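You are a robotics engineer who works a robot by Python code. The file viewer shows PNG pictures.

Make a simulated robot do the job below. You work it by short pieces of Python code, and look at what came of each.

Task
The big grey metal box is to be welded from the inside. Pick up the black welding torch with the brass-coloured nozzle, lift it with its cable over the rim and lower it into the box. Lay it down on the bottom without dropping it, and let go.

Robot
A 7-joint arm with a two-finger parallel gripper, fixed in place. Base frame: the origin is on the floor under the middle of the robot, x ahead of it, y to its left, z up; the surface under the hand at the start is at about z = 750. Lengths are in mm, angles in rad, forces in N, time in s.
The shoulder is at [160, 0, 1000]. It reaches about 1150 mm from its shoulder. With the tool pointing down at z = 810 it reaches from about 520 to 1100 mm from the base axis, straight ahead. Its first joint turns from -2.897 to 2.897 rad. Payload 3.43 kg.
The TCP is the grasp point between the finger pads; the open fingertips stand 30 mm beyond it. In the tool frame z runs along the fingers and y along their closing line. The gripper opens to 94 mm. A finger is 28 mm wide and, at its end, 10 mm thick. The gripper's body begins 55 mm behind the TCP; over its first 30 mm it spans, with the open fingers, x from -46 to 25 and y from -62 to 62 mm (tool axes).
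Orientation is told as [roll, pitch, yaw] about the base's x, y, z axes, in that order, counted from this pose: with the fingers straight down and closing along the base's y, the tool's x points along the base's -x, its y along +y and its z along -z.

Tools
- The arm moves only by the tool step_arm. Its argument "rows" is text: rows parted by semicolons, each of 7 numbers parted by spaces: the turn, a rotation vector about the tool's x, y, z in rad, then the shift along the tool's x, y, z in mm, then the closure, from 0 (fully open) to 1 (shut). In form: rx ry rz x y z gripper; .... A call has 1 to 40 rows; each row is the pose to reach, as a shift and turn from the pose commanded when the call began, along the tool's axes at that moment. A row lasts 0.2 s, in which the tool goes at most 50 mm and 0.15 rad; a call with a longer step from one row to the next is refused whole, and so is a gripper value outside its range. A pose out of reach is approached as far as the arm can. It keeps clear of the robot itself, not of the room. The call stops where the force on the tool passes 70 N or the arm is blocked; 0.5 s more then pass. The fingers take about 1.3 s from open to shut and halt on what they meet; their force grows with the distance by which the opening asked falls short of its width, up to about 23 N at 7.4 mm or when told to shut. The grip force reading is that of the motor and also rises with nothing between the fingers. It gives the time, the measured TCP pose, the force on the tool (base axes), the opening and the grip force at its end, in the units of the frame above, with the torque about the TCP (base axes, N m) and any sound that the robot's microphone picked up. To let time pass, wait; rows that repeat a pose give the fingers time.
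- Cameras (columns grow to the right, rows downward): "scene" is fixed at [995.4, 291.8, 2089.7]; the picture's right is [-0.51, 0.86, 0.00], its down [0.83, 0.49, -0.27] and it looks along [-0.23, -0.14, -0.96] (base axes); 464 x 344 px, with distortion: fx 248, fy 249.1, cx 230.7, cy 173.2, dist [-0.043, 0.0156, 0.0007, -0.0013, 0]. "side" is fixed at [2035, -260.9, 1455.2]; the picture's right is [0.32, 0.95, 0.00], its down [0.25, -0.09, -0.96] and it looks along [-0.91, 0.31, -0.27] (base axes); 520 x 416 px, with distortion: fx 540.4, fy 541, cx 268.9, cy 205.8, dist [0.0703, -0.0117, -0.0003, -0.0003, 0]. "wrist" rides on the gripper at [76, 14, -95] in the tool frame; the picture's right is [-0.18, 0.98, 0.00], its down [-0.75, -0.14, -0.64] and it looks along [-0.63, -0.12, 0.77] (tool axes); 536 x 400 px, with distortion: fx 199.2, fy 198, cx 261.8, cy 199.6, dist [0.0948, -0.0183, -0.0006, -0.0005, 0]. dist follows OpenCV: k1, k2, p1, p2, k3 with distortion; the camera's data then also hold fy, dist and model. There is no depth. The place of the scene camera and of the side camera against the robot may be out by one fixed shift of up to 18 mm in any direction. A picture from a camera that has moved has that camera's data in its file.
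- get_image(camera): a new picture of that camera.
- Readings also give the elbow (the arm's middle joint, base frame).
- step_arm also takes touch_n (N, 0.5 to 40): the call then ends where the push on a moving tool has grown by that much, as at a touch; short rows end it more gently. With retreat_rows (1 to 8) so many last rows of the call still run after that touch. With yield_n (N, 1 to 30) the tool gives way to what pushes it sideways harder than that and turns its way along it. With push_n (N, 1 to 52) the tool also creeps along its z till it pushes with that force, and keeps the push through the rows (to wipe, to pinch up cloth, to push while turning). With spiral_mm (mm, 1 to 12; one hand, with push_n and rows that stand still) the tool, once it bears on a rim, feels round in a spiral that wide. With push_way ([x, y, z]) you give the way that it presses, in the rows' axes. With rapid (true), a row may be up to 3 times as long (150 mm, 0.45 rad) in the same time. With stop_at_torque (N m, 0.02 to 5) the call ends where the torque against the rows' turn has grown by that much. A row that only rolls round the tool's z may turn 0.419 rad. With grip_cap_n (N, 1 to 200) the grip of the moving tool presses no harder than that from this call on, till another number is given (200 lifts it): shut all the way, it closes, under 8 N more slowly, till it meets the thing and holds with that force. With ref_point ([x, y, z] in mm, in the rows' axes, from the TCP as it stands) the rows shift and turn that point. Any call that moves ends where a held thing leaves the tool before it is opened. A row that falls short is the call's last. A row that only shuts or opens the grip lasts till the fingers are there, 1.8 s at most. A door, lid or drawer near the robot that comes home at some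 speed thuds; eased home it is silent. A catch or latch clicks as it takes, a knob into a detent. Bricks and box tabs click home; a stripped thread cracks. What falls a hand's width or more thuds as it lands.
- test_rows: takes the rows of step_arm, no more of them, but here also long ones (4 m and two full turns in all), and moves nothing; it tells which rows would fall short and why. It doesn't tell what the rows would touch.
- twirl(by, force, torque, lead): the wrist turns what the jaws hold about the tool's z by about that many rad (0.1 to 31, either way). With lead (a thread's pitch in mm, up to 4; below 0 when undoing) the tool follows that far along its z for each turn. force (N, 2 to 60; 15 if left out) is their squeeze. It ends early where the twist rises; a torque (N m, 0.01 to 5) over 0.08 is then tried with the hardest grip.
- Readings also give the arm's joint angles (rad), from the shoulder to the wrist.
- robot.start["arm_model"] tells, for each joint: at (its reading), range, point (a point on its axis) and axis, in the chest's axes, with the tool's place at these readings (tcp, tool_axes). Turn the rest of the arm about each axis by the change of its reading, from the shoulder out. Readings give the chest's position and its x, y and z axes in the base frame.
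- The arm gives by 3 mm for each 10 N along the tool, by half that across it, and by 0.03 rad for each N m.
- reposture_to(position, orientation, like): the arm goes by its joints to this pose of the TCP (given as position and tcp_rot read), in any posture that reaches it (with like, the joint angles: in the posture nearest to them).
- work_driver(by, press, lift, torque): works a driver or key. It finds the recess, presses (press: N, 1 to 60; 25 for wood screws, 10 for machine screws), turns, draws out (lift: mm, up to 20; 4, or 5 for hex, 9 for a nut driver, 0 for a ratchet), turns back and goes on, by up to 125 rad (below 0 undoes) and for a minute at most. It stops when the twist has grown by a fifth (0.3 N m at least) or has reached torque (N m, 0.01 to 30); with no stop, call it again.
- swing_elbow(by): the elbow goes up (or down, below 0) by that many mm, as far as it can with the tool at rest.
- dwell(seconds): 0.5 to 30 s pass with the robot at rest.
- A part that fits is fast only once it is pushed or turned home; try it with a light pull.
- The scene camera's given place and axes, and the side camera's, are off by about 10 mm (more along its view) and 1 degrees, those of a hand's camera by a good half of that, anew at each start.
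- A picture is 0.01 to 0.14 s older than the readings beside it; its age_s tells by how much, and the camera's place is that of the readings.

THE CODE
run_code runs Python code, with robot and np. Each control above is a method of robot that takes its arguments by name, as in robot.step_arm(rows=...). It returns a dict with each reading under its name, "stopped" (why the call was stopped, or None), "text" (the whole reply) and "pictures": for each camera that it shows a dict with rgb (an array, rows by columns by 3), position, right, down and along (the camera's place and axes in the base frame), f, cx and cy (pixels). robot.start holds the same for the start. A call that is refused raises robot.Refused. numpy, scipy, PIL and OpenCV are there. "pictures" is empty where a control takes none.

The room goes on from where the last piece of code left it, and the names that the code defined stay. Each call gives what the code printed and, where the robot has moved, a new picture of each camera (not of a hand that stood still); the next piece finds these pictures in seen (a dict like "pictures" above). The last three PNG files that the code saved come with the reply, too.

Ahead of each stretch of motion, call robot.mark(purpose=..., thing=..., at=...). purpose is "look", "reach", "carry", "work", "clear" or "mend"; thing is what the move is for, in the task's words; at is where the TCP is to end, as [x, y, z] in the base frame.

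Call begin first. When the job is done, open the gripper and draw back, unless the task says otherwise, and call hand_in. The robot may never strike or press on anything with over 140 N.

Request:
begin()

```text
The code runs in /workdir/runs/start0.
t: 0.0
position: [550.8, -171.4, 1467.2]
tcp_rot: [0.0, -0.001, 0.001]
wrist_force: [0.6, 0.4, -0.3]
ft_torque: [-0.04, 0.02, 0.0]
grip_width: 93.7
grasp_force: 0.0
joint angles: [0.367, -0.051, -0.044, 1.314, -0.002, 1.878, -0.412]
elbow: [176.3, -7.3, 1500.3]
chest position: [162.1, -0.4, 999.2]
chest axes: [[1.0, 0.0, -0.0004], [0.0, 1.0, 0.0], [0.0004, 0.0, 1.0]]
at 0 s; pictures: scene, wrist, side
```

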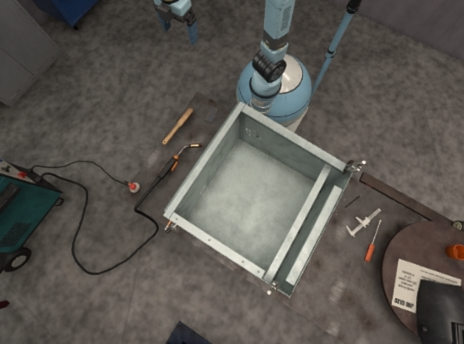

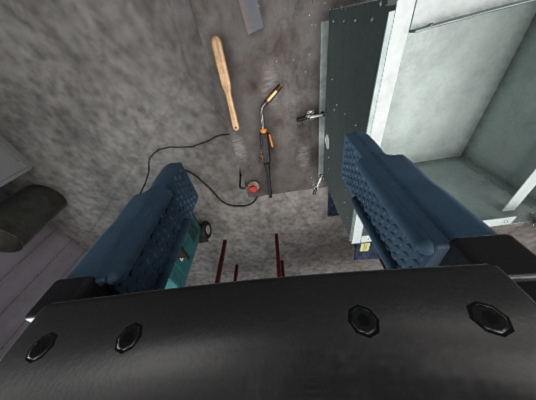

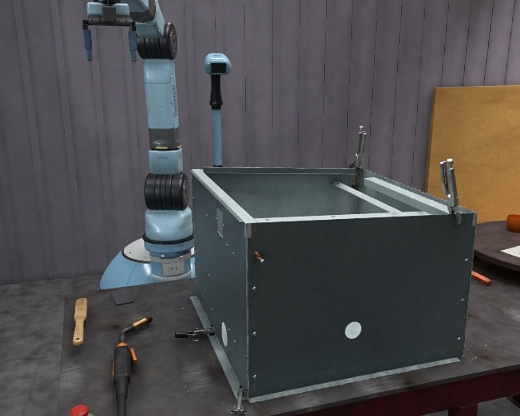

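```python
from PIL import Image
import cv2, os
S=robot.start
print(S.keys())
for k,v in S.items():
    if k not in('pictures','text'): print(k,v)
for k,p in S['pictures'].items():
    print(k,{a:b for a,b in p.items() if a!='rgb'})
    im=Image.fromarray(p['rgb']); im.resize((im.width*3,im.height*3),Image.LANCZOS).save(k+'0.png')
```

```text
dict_keys(['stopped', 'text', 't', 'position', 'tcp_rot', 'wrist_force', 'ft_torque', 'grip_width', 'grasp_force', 'joint angles', 'elbow', 'chest position', 'chest axes', 'pictures', 'arm_model'])
stopped None
t 0.0
position [550.8, -171.4, 1467.2]
tcp_rot [0.0, -0.001, 0.001]
wrist_force [0.6, 0.4, -0.3]
ft_torque [-0.04, 0.02, 0.0]
grip_width 93.7
grasp_force 0.0
joint angles [0.367, -0.051, -0.044, 1.314, -0.002, 1.878, -0.412]
elbow [176.3, -7.3, 1500.3]
chest position [162.1, -0.4, 999.2]
chest axes [[1.0, 0.0, -0.0004], [0.0, 1.0, 0.0], [0.0004, 0.0, 1.0]]
arm_model {'at': [0.366, -0.05061, -0.04451, 1.31388, -0.00244, 1.87815, -0.4112], 'range': [[-2.86234, 2.86234], [-1.46608, 2.05949], [-2.56563, 2.56563], [0.03491, 2.56563], [-2.86234, 2.86234], [-2.00713, 2.00713], [-3.00197, 3.00197]], 'point': [[-0.4, 0.0, -158.5], [-0.4, 0.0, 1.5], [-7.5, 2.7, 150.8], [15.1, -8.1, 501.3], [126.7, -56.8, 585.0], [389.1, -171.3, 676.0], [389.1, -171.3, 606.0]], 'axis': [[0.0004, 0.0, -1.0], [0.3578, 0.9338, 0.0002], [-0.0476, 0.0181, 0.9987], [0.399, 0.917, 0.0024], [0.8736, -0.3809, 0.303], [0.3996, 0.9167, 0.0001], [0.0005, -0.0001, -1.0]], 'slides': [False, False, False, False, False, False, False], 'tcp': [389.2, -171.3, 471.0], 'tool_axes': [[-1.0, 0.0, -0.0005], [0.0, 1.0, -0.0001], [0.0005, -0.0001, -1.0]]}
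scene {'position': array([ 995.4,  291.8, 2089.7]), 'right': array([-0.5115,  0.8593,  0.    ]), 'down': array([ 0.8267,  0.4921, -0.2726]), 'along': array([-0.2343, -0.1395, -0.9621]), 'f': 248.0, 'cx': 230.7, 'cy': 173.2, 'fy': 249.1, 'dist': array([-0.043 ,  0.0156,  0.0007, -0.0013,  0.    ]), 'model': 'radial', 'age_s': 0.041}
wrist {'position': array([ 473.9, -158.5, 1563.4]), 'right': array([ 1.851e-01,  9.827e-01, -5.000e-04]), 'down': array([ 0.7541, -0.1417,  0.6412]), 'along': array([ 0.63  , -0.119 , -0.7673]), 'f': 199.2, 'cx': 261.8, 'cy': 199.6, 'fy': 198.0, 'dist': array([ 0.0948, -0.0183, -0.0006, -0.0005,  0.    ]), 'model': 'radial', 'age_s': 0.046}
side {'position': array([2035. , -260.9, 1455.2]), 'right': array([0.3242, 0.946 , 0.    ]), 'down': array([ 0.253 , -0.0867, -0.9636]), 'along': array([-0.9115,  0.3124, -0.2675]), 'f': 540.4, 'cx': 268.9, 'cy': 205.8, 'fy': 541.0, 'dist': array([ 0.0703, -0.0117, -0.0003, -0.0003,  0.    ]), 'model': 'radial', 'age_s': 0.027}
at 0 s; pictures: scene0.png, wrist0.png, side0.png
```

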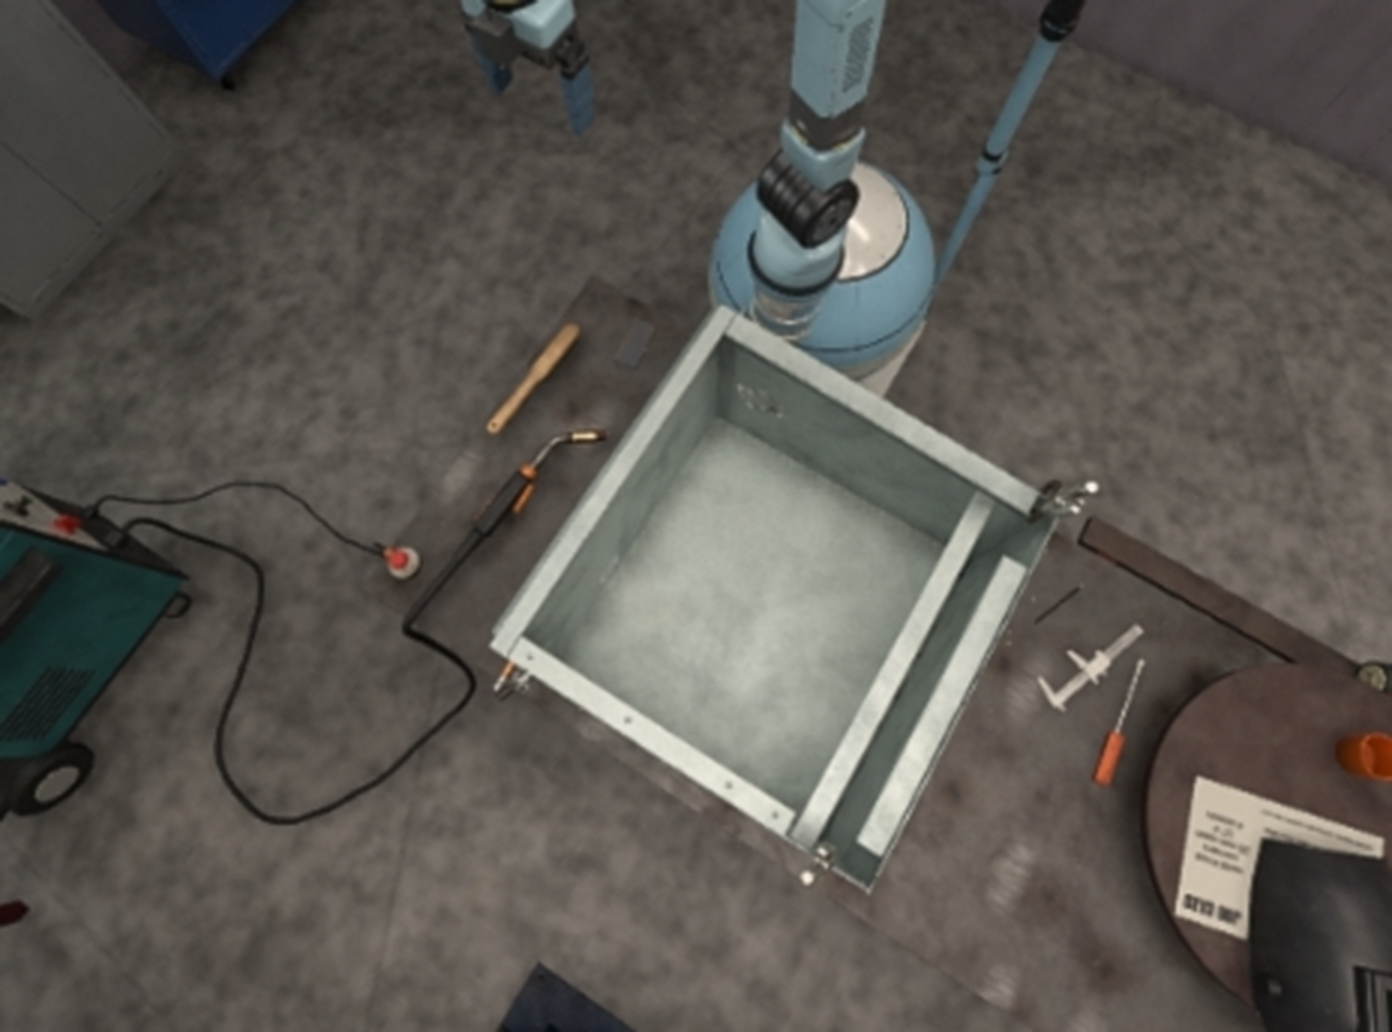

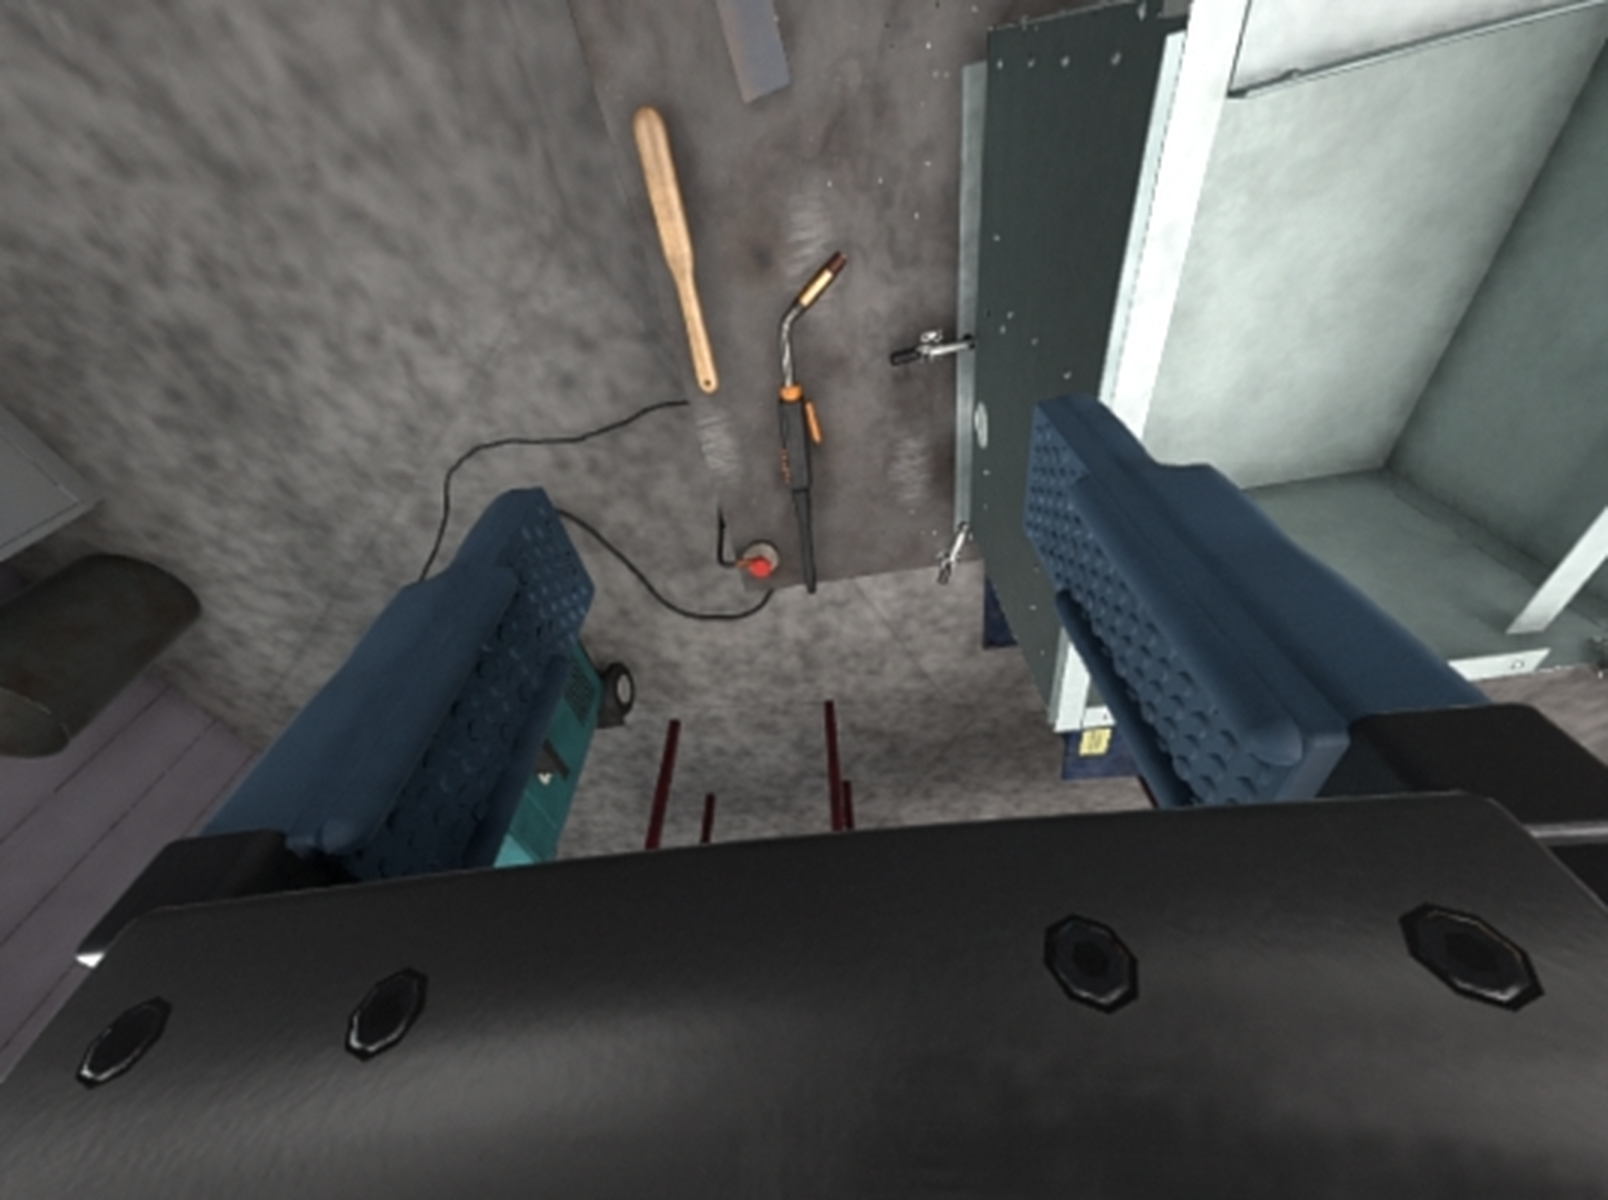

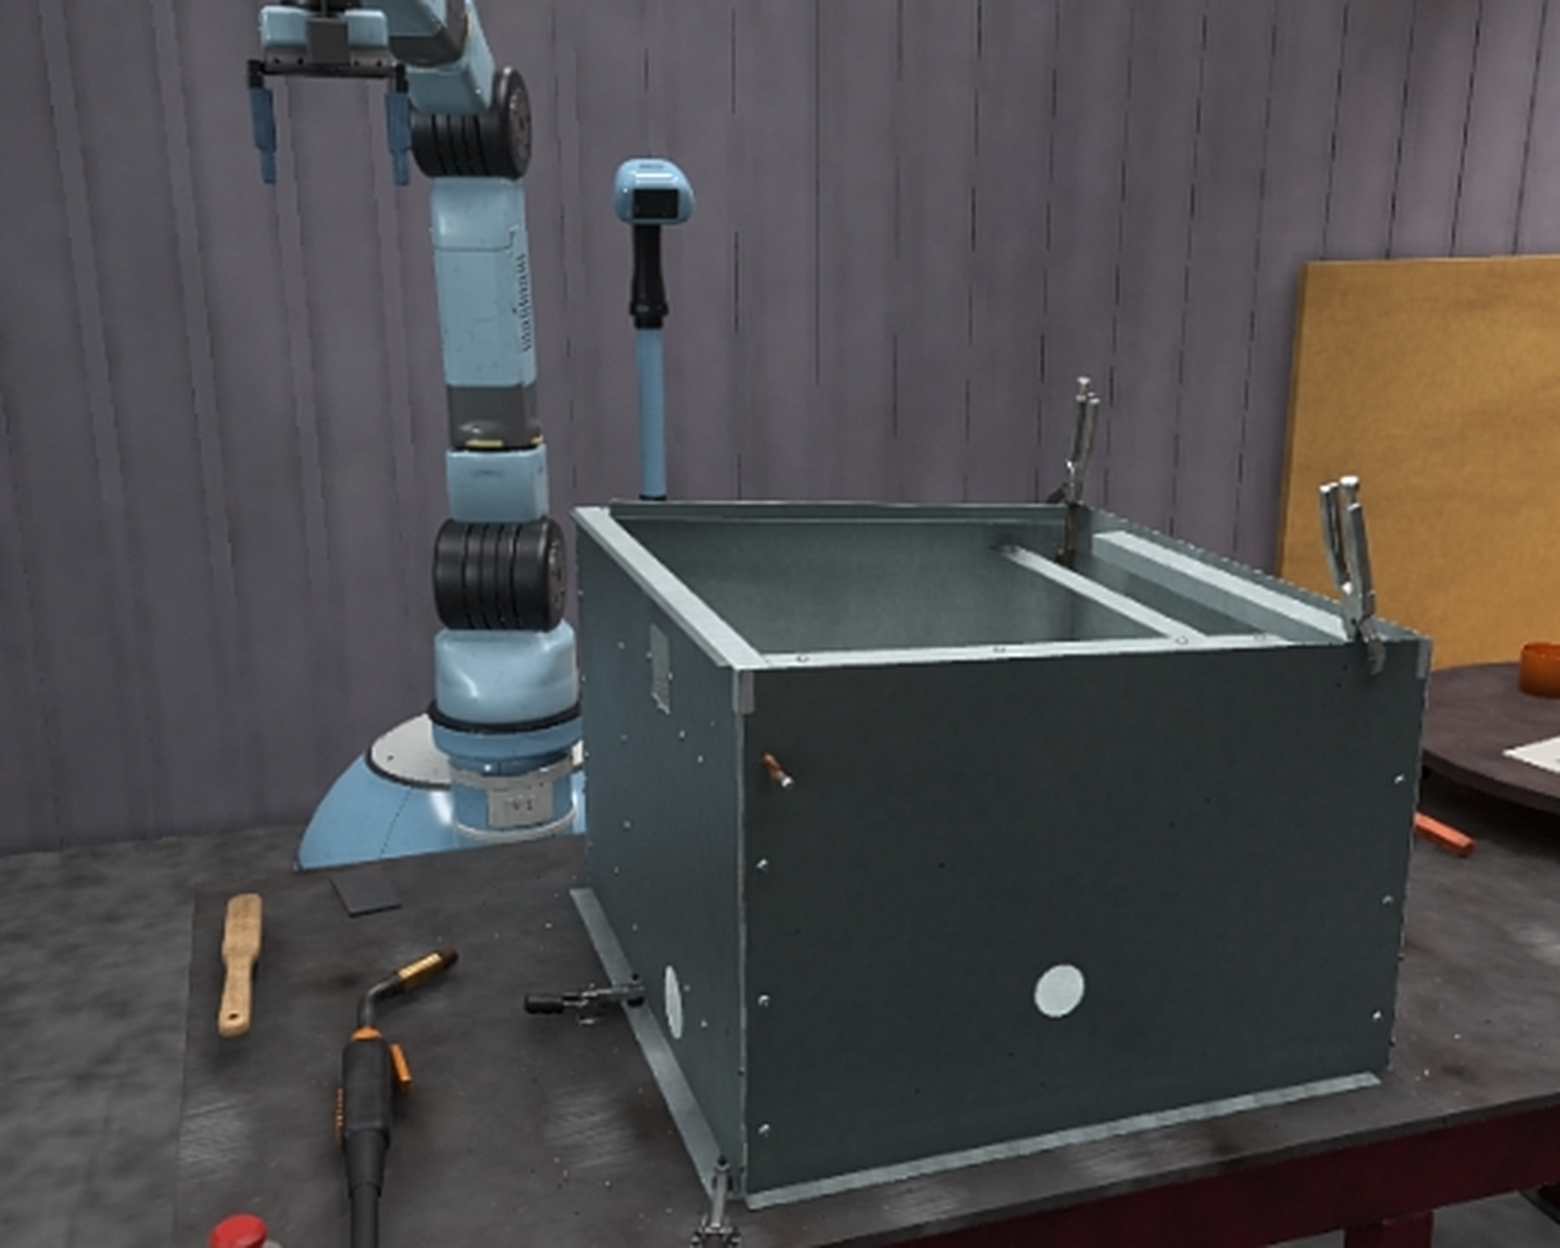

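```python
def ray(p,u,v):
    K=np.array([[p['f'],0,p['cx']],[0,p['fy'],p['cy']],[0,0,1.]])
    xy=cv2.undistortPointsIter(np.array([[[u,v]]],float),K,np.array(p['dist'],float),None,None,(3,100,1e-9))[0,0]
    d=xy[0]*p['right']+xy[1]*p['down']+p['along']
    return np.array(p['position'],float),d/np.linalg.norm(d)
def onz(p,u,v,z):
    o,d=ray(p,u,v); return o+d*(z-o[2])/d[2]
def proj(p,X):
    X=np.atleast_2d(np.array(X,float))-p['position']
    c=np.stack([X@p['right'],X@p['down'],X@p['along']],1)
    K=np.array([[p['f'],0,p['cx']],[0,p['fy'],p['cy']],[0,0,1.]])
    return cv2.projectPoints(c,np.zeros(3),np.zeros(3),K,np.array(p['dist'],float))[0][:,0]
def tri(obs):
    A=np.zeros((3,3));b=np.zeros(3);R=[]
    for p,u,v in obs:
        o,d=ray(p,u,v);M=np.eye(3)-np.outer(d,d);A+=M;b+=M@o;R.append((o,M))
    X=np.linalg.solve(A,b)
    return X.round(1),[round(float(np.linalg.norm(M@(X-o))),1) for o,M in R]
P0=S['pictures'];sc,wr,sd=P0['scene'],P0['wrist'],P0['side']
def t3(p,u,v): return (p,(u+.5)/3-.5,(v+.5)/3-.5)
pts={
'nozzle tip':[t3(sc,605,435),t3(wr,842,257),t3(sd,455,957)],
'orange collar':[t3(sc,528,472),t3(wr,791,393),t3(sd,367,1035)],
'handle end':[t3(sc,480,532),t3(wr,800,489),t3(sd,366,1145)],
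'brush hole':[t3(sc,493,427),t3(wr,708,383),t3(sd,234,1015)],
'red knob':[t3(sc,397,558),t3(wr,761,567),t3(sd,238,1228)],
'rim far right':[t3(sc,493,645),t3(wr,1056,729),t3(sd,735,668)],
'rim near right':[t3(sc,722,306),t3(sd,575,508)],
'rim far left':[t3(sc,870,890),t3(sd,1430,638)],
'rim near left':[t3(sc,1062,510),t3(sd,1085,503)],
'cleco':[t3(sc,499,688),t3(sd,787,781)],
'clamp handle':[t3(wr,892,358),t3(sd,527,1003)],
'bar near':[t3(sc,983,497),t3(sd,1008,548)],
'bottom far left':[t3(wr,1385,467)],
}
for k,v in pts.items():
    if len(v)>1: print(k,*tri(v))
def crop(p,box,s,name):
    im=Image.fromarray(p['rgb']).crop(box); im=im.resize((im.width*s,im.height*s),Image.BICUBIC); im.save(name)
crop(wr,(220,70,340,210),8,'a.png'); crop(sd,(60,290,260,416),6,'b.png'); crop(sc,(0,120,220,290),6,'c.png')
```

```text
nozzle tip [ 625.2 -127.   755.8] [15.4, 9.9, 8.9]
orange collar [ 763.9 -212.1  766.4] [13.2, 9.9, 7.4]
handle end [ 908.4 -225.   759.1] [16.5, 12.4, 9.9]
brush hole [ 726.1 -313.5  783.6] [12.6, 9.4, 6.8]
red knob [1023.7 -311.6  788.1] [14.7, 10.8, 8.9]
rim far right [1041.7   25.4 1143.1] [8.8, 8.5, 8.8]
rim near right [ 463.8   28.5 1131.9] [5.4, 5.4]
rim far left [1048.   576.9 1104.2] [4.4, 4.4]
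rim near left [ 478.4  589.1 1101. ] [4.2, 4.2]
cleco [1082.9   44.5 1068.2] [6.3, 6.3]
clamp handle [756.9 -76.2 759.1] [2.8, 2.8]
bar near [ 499.2  490.1 1062.7] [2.2, 2.2]
at 0 s; pictures: a.png, b.png, c.png
```

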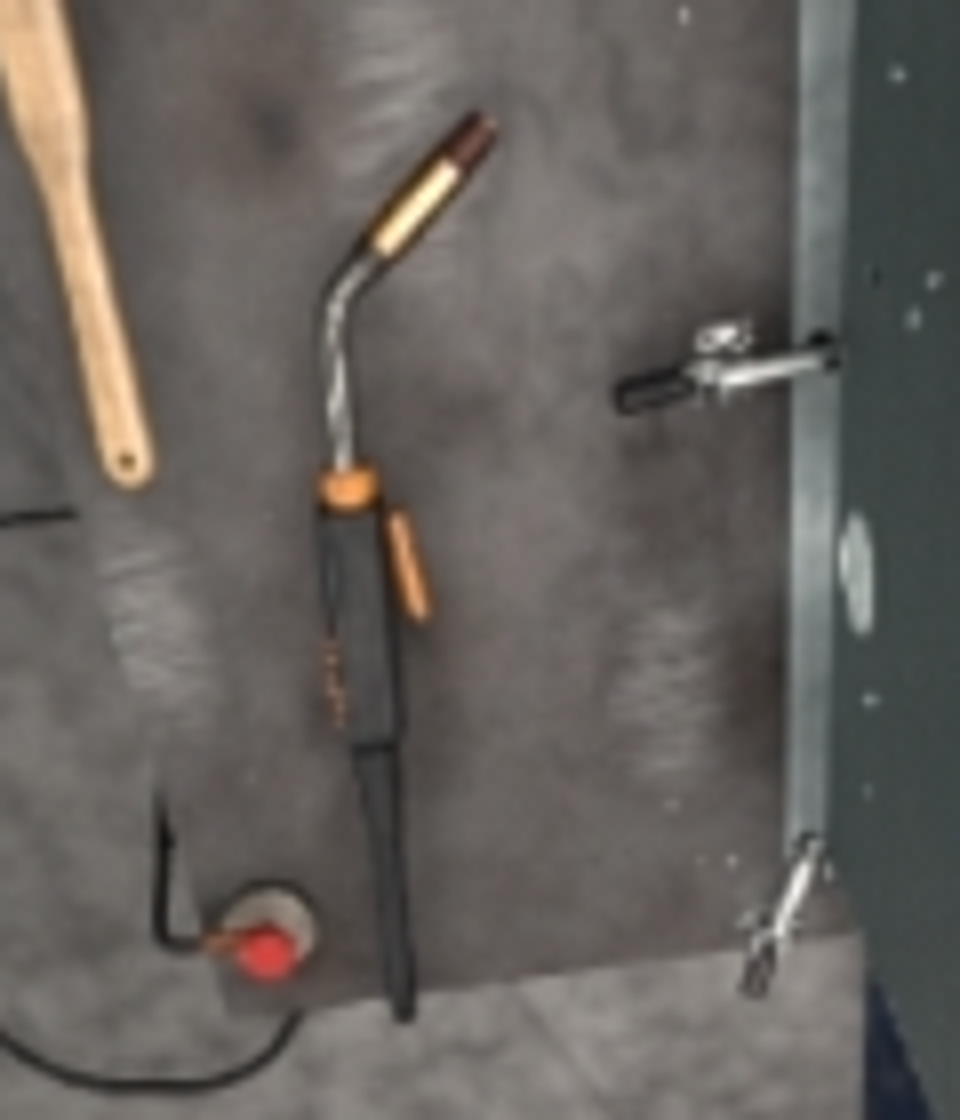

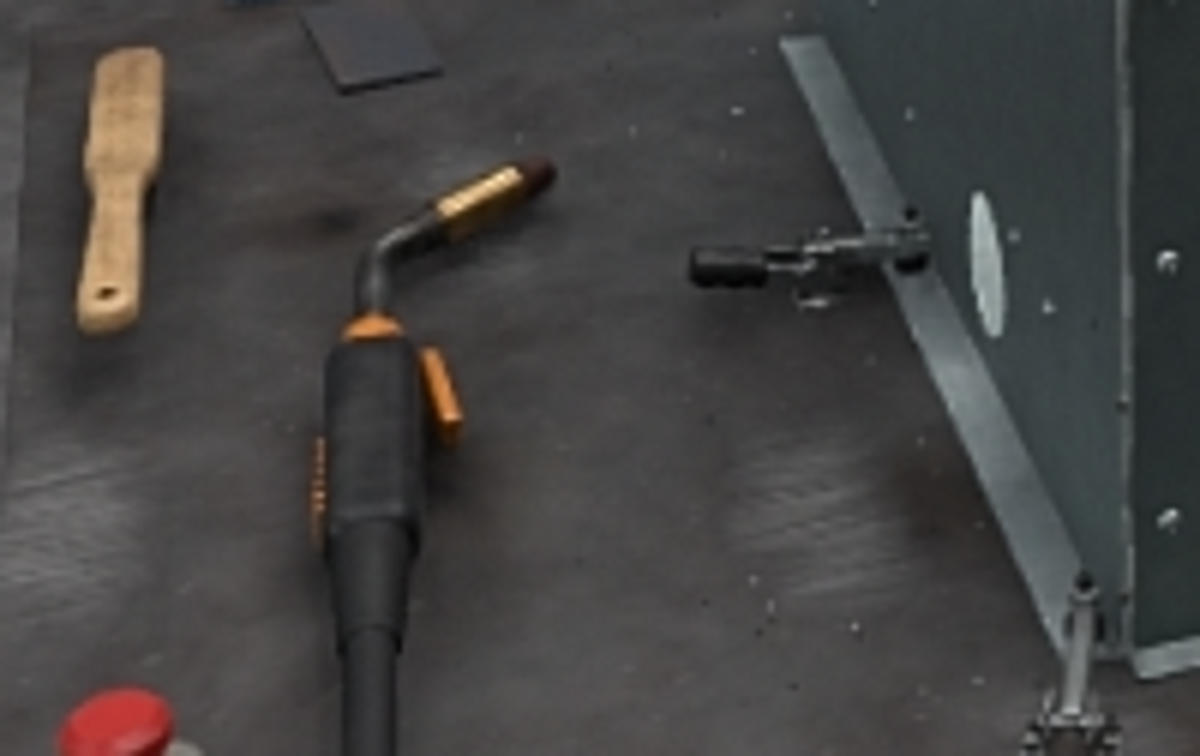

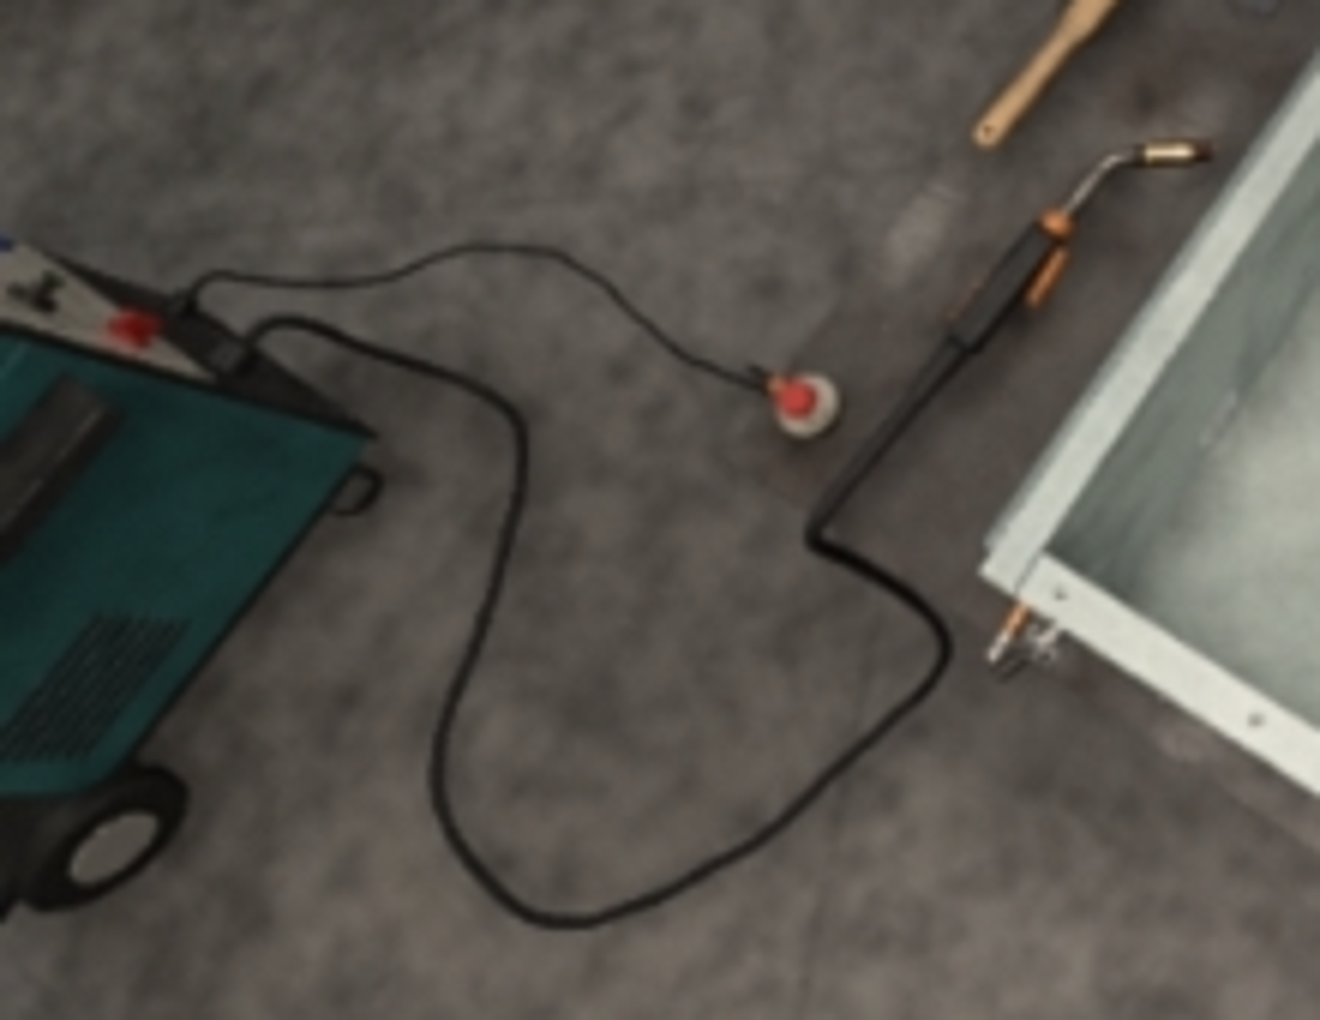

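```python
from scipy.optimize import least_squares
from scipy.spatial.transform import Rotation as Rot
def adj(p,x):
    q=dict(p);R=Rot.from_rotvec(x[:3]).as_matrix()
    q['position']=p['position']+x[3:6]
    for k in('right','down','along'): q[k]=R@p[k]
    return q
def c3(u,v): return ((u+.5)/3-.5,(v+.5)/3-.5)
O={
'nozzle tip':{'sc':c3(605,435),'wr':c3(842,257),'sd':c3(455,957)},
'collar':{'sc':c3(528,472),'wr':c3(791,393),'sd':c3(367,1037)},
'brush hole':{'sc':c3(493,426),'wr':c3(708,383),'sd':c3(234,1015)},
'brush end':{'sc':c3(574,325),'wr':c3(646,107),'sd':c3(246,894)},
'red knob':{'sc':c3(397,559),'wr':c3(761,567),'sd':c3(238,1228)},
'rim far right':{'sc':c3(491,646),'wr':c3(1056,729),'sd':c3(735,668)},
'rim near right':{'sc':c3(722,306),'sd':c3(575,508)},
'rim far left':{'sc':c3(870,890),'sd':c3(1430,638)},
'cleco':{'sc':c3(498,688),'sd':c3(787,781)},
'plate1':{'sc':c3(615,358),'wr':c3(745,103),'sd':c3(351,915)},
'plate2':{'sc':c3(636,366),'wr':c3(790,84),'sd':c3(401,905)},
'clamp':{'wr':c3(892,358),'sd':c3(527,1003)},
'trig end':{'sc':c3(517,511),'wr':c3(818,441),'sd':c3(406,1084)},
'riv1':{'sc':c3(530,657),'wr':c3(1105,717),'sd':c3(803,657)},
'riv2':{'sc':c3(628,720),'sd':c3(999,648)},
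'riv3':{'sc':c3(728,785),'sd':c3(1182,639)},
'riv4':{'sc':c3(776,815),'wr':c3(1517,664),'sd':c3(1261,636)},
'grip1':{'sc':c3(1091,487),'sd':c3(1084,381)},
'grip2':{'sc':c3(807,878),'sd':c3(1350,482)},
}
known=[({'sc':c3(500,92),'sd':c3(269,183)},[550.8,-171.4-52,1437.2]),({'sc':c3(581,131),'sd':c3(402,185)},[550.8,-171.4+52,1437.2])]
base={'sc':sc,'wr':wr,'sd':sd}
names=list(O)
X0=np.array([tri([(base[c],*uv) for c,uv in O[n].items()])[0] for n in names])
def cams(x): return {c:adj(base[c],x[6*i:6*i+6]) for i,c in enumerate(base)}
def res(x):
    C=cams(x);X=x[18:].reshape(-1,3);r=[]
    for n,Xi in zip(names,X):
        for c,uv in O[n].items(): r+=list((proj(C[c],Xi)[0]-uv)/0.6)
    for o,Xi in known:
        for c,uv in o.items(): r+=list((proj(C[c],Xi)[0]-uv)/1.0)
    for i,s in enumerate([1,.55,1]):
        r+=list(x[6*i:6*i+3]/(0.012*s))+list(x[6*i+3:6*i+6]/(11*s if s==1 else 4))
    return np.array(r)
sol=least_squares(res,np.r_[np.zeros(18),X0.ravel()],loss='soft_l1',x_scale=np.r_[np.tile([.01]*3+[10]*3,3),np.ones(X0.size)*10])
print(sol.x[:18].reshape(3,6).round(3),sol.cost)
C=cams(sol.x)
for n,Xi in zip(names,sol.x[18:].reshape(-1,3)): print(n,Xi.round(1),[ (proj(C[c],Xi)[0]-uv).round(1).tolist() for c,uv in O[n].items()])
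for o,Xi in known: print([ (proj(C[c],Xi)[0]-uv).round(1).tolist() for c,uv in o.items()])
crop(sc,(150,90,380,310),6,'a.png'); crop(wr,(320,0,536,270),5,'b.png'); crop(sd,(180,110,500,260),5,'c.png')
```

```text
[[ 4.000e-03 -1.000e-02  9.000e-03  6.893e+00  5.022e+00 -6.594e+00]
 [ 0.000e+00  2.000e-03 -3.000e-03  3.140e+00  1.045e+00 -5.126e+00]
 [ 6.000e-03 -3.000e-03  0.000e+00 -1.210e-01  1.227e+00  2.649e+00]] 8.702543342256076
nozzle tip [ 636.3 -121.8  751.2] [[0.6, 0.3], [0.2, 0.0], [-0.5, -0.0]]
collar [ 775.2 -208.   761.2] [[-0.2, -0.3], [0.2, -0.0], [0.0, 0.1]]
brush hole [ 736.5 -309.1  779.5] [[-0.0, -0.4], [0.3, 0.0], [-0.1, 0.1]]
brush end [ 473.5 -298.4  768.5] [[0.6, -0.5], [-0.1, 0.2], [0.1, 0.1]]
red knob [1035.7 -306.   784.2] [[0.2, -0.3], [0.1, 0.2], [-0.0, 0.1]]
rim far right [1054.2   28.4 1139.7] [[0.0, -0.3], [-0.4, 0.1], [0.3, -0.0]]
rim near right [ 488.5   31.9 1135. ] [[0.0, 0.0], [-0.0, -0.0]]
rim far left [1058.2  577.8 1112.8] [[-0.1, -0.2], [0.2, -0.0]]
cleco [1098.9   49.4 1074.2] [[-0.1, -0.2], [0.1, 0.0]]
plate1 [ 487.6 -203.3  738. ] [[-0.4, 0.3], [-0.1, -0.1], [0.1, -0.1]]
plate2 [ 482.5 -155.3  739.2] [[-0.2, 0.6], [-0.0, -0.1], [-0.1, -0.1]]
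clamp [757.1 -73.8 758.6] [[-0.0, -0.0], [0.0, -0.0]]
trig end [ 850.1 -183.9  756.6] [[-0.4, 0.0], [-0.0, -0.2], [0.1, -0.0]]
riv1 [1041.9   78.6 1138.9] [[-0.2, 0.2], [0.4, -0.2], [-0.3, 0.0]]
riv2 [1041.6  225.  1132. ] [[0.1, 0.2], [-0.1, -0.0]]
riv3 [1043.7  370.8 1126.2] [[0.2, 0.3], [-0.2, 0.0]]
riv4 [1041.9  439.6 1122.3] [[0.6, 0.1], [-0.3, 0.0], [0.0, -0.2]]
grip1 [ 524.5  563.  1243.8] [[-0.1, -0.1], [0.1, 0.0]]
grip2 [1074.9  478.9 1241.7] [[0.0, 0.0], [-0.0, 0.0]]
[[-0.0, 0.2], [1.0, 0.2]]
[[-0.5, 0.5], [-0.4, 0.0]]
at 0 s; pictures: a.png, b.png, c.png
```

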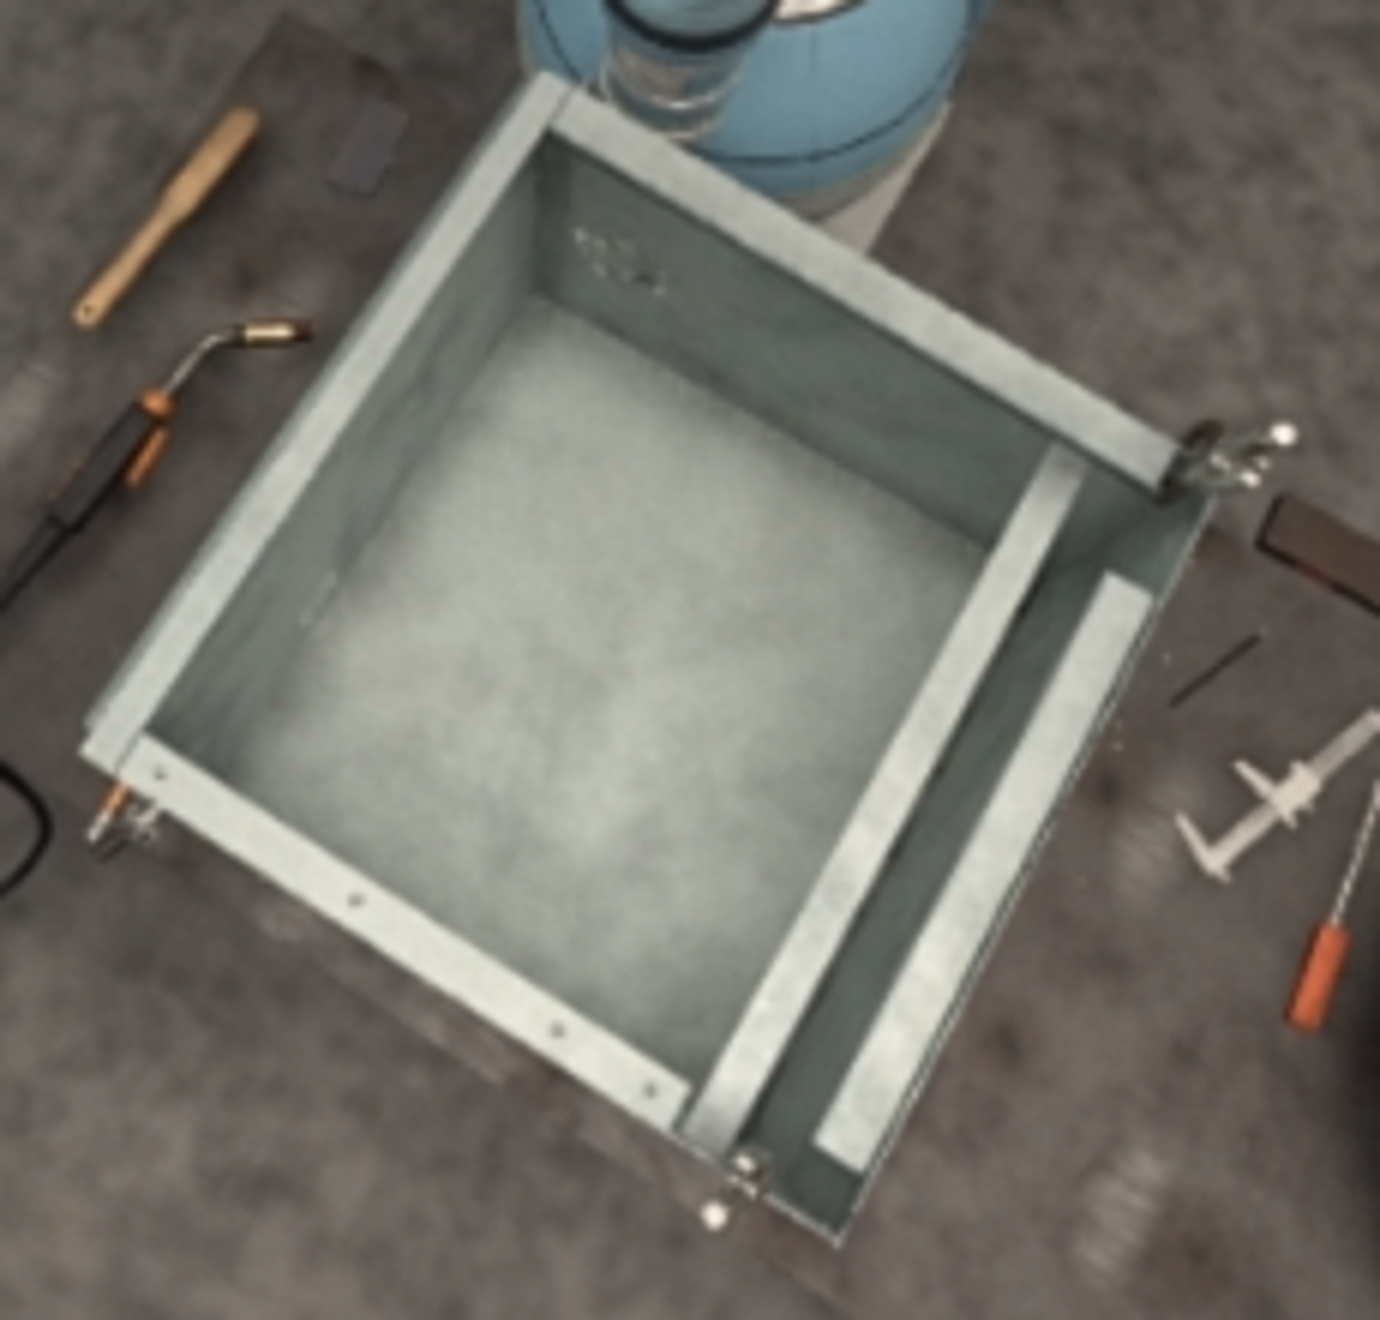

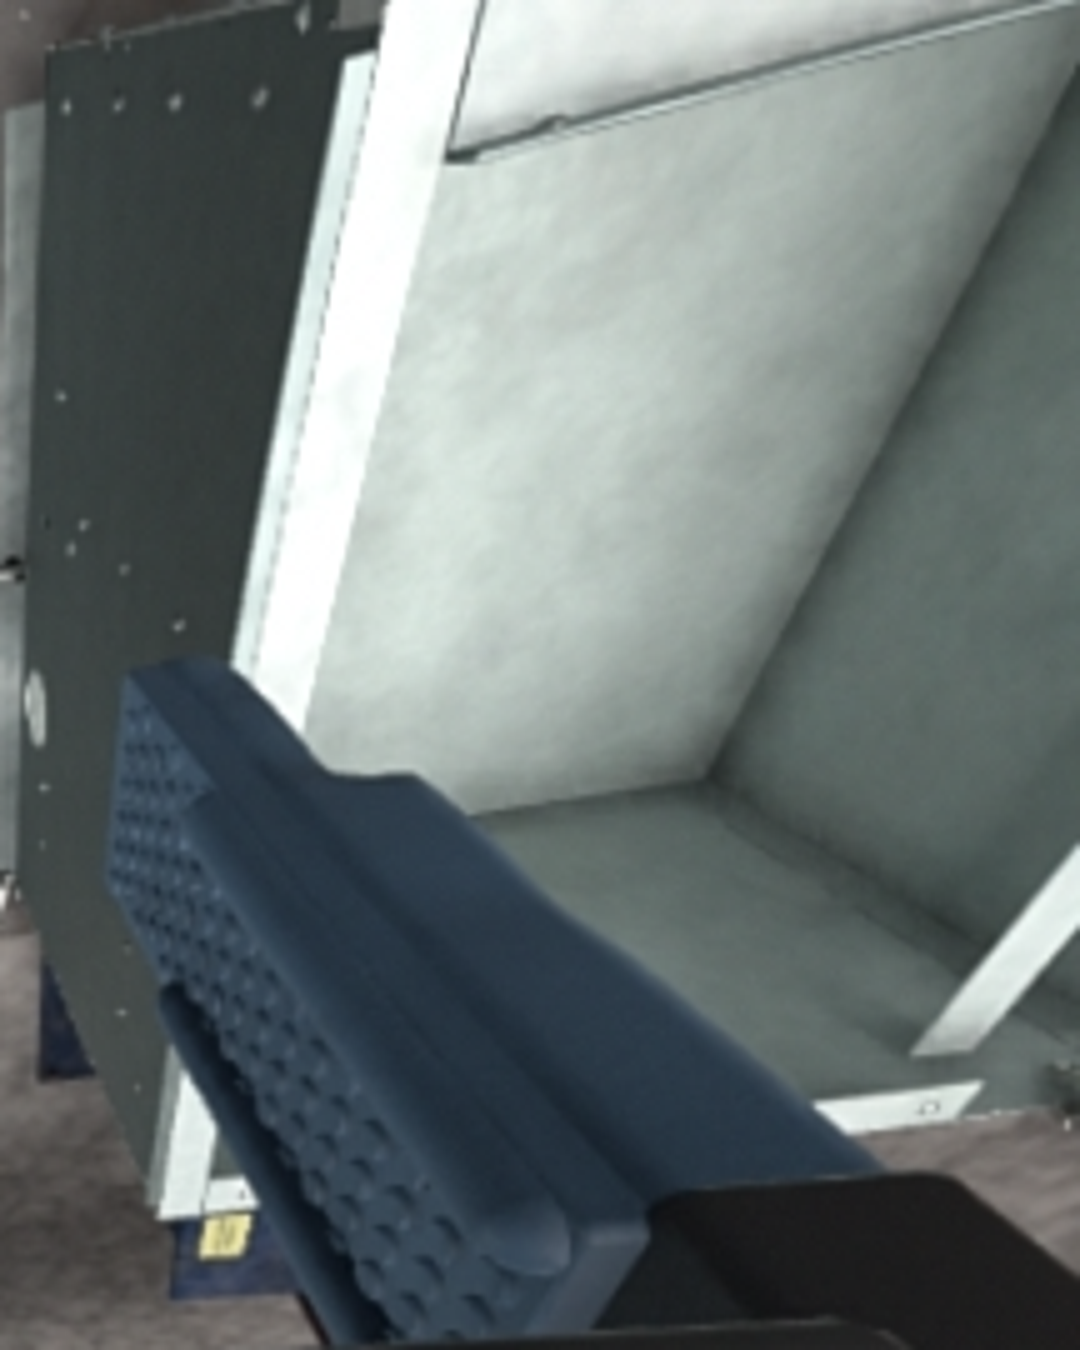

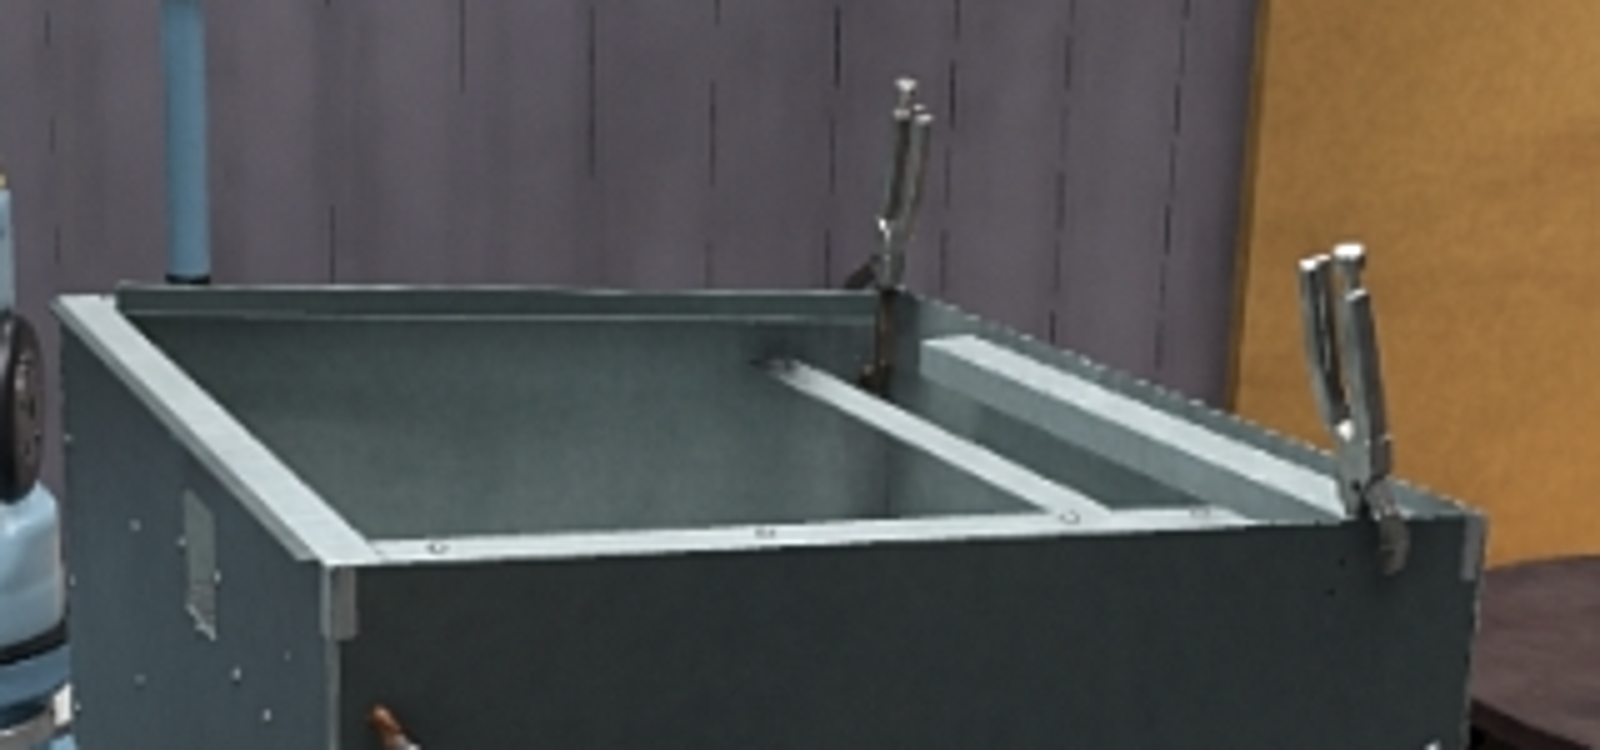

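```python
np.set_printoptions(suppress=True,precision=3,linewidth=160)
def cc(u,v,x0,y0,s): return (x0+(u+.5)/s-.5,y0+(v+.5)/s-.5)
A=lambda u,v:cc(u,v,150,90,6); B=lambda u,v:cc(u,v,320,0,5)
print('inner near right',onz(C['sc'],*A(548,130),1138))
print('inner far right',onz(C['sc'],*A(145,730),1138))
print('inner near left',onz(C['sc'],*A(1155,488),1112))
print('outer near left',onz(C['sc'],*A(1180,445),1112))
print('inner far left',onz(C['sc'],*A(692,1085),1122))
print('bar far',tri([(C['sc'],*A(685,1130)),(C['wr'],*B(912,1055))]))
print('bar near',onz(C['sc'],*A(1055,445),1065))
print('bottom near right',[onz(C['sc'],*A(540,295),z) for z in(740,760)])
print('bottom far left',[onz(C['wr'],*B(710,778),z) for z in(740,760)])
print('outer bottom near right', onz(C['wr'],*B(47,50),740))
print('side bottom corners',onz(C['sd'],*c3(745,1200),740),onz(C['sd'],*c3(1390,1075),740))
D=lambda u,v:cc(u,v,0,120,6)
print('cable on table',onz(C['sc'],*D(960,345),755),onz(C['sc'],*D(815,535),745))
for uv in[(945,650),(880,735),(760,840),(580,922),(480,870),(437,770),(480,630),(522,450),(450,375),(290,320)]: print(uv,onz(C['sc'],*D(*uv),10))
W=lambda u,v:cc(u,v,220,70,8)
print('table edge',[onz(C['wr'],*W(*uv),742).round() for uv in[(235,1015),(860,930)]])
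for n,uv in dict(tip=(488,120),bend=(335,300),collar=(348,490),hfront=(350,512),hend=(378,748),sleeve=(390,860),edge=(403,1015),trig0=(398,512),trig1=(425,620),rib0=(328,645),rib1=(340,725)).items(): print(n,onz(C['wr'],*W(*uv),760))
AM=S['arm_model'];CH=np.array(S['chest position']);CA=np.array(S['chest axes']).T
def fk(q):
    R=np.eye(3);t=np.zeros(3);pts=[];axs=[]
    for i in range(7):
        p=np.array(AM['point'][i]);a=np.array(AM['axis'][i]);a=a/np.linalg.norm(a)
        pts.append(R@p+t);axs.append(R@a)
        Ri=Rot.from_rotvec(a*(q[i]-AM['at'][i])).as_matrix()
        t=R@(p-Ri@p)+t;R=R@Ri
    tcp=R@np.array(AM['tcp'])+t
    return CH+CA@tcp,CA@R@np.array(AM['tool_axes']).T,np.array([CH+CA@p for p in pts])
print(fk(S['joint angles']))
```

```text
inner near right [ 528.298   58.101 1138.   ]
inner far right [1022.937   54.25  1138.   ]
inner near left [ 531.568  544.202 1112.   ]
outer near left [ 494.299  546.437 1112.   ]
inner far left [1027.63   456.716 1122.   ]
bar far (array([1054.1,  474.9, 1073.3]), [0.8, 0.8])
bar near [ 517.416  480.194 1065.   ]
bottom near right [array([486.509,  41.756, 740.   ]), array([494.189,  45.554, 760.   ])]
bottom far left [array([1062.767,  594.277,  740.   ]), array([1048.451,  575.904,  760.   ])]
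outer bottom near right [483.995  36.367 740.   ]
side bottom corners [1056.174   32.643  740.   ] [1059.093  583.554  740.   ]
cable on table [ 917.638 -218.337  755.   ] [1129.132 -232.233  745.   ]
(945, 650) [1231.206 -275.375   10.   ]
(880, 735) [1369.047 -285.435   10.   ]
(760, 840) [1563.004 -343.017   10.   ]
(580, 922) [1771.799 -484.899   10.   ]
(480, 870) [1792.279 -640.907   10.   ]
(437, 770) [1724.444 -774.282   10.   ]
(480, 630) [1549.301 -844.589   10.   ]
(522, 450) [1322.838 -956.794   10.   ]
(450, 375) [ 1293.28  -1119.105    10.   ]
(290, 320) [ 1354.788 -1379.885    10.   ]
table edge [array([1110., -348.,  742.]), array([1117.,   51.,  742.])]
tip [ 632.101 -121.799  760.   ]
bend [ 688.932 -199.886  760.   ]
collar [ 775.889 -210.017  760.   ]
hfront [ 786.981 -211.06   760.   ]
hend [ 921.996 -220.131  760.   ]
sleeve [ 997.404 -226.012  760.   ]
edge [1116.32  -237.662  760.   ]
trig0 [ 791.558 -187.21   760.   ]
trig1 [ 851.32  -182.536  760.   ]
rib0 [ 855.582 -235.835  760.   ]
rib1 [ 903.788 -238.454  760.   ]
(array([ 551.297, -171.746, 1470.162]), array([[-1.   , -0.   ,  0.001],
       [-0.   ,  1.   ,  0.   ],
       [-0.001,  0.   , -1.   ]]), array([[ 161.637,   -0.4  ,  840.7  ],
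       [ 161.701,   -0.4  , 1000.7  ],
       [ 154.609,    2.328, 1150.   ],
       [ 177.219,   -8.426, 1500.501],
       [ 288.808,  -57.171, 1584.189],
       [ 551.166, -171.789, 1675.162],
       [ 551.177, -171.774, 1605.162]]))
at 0 s; pictures: none, as the robot has not moved
```

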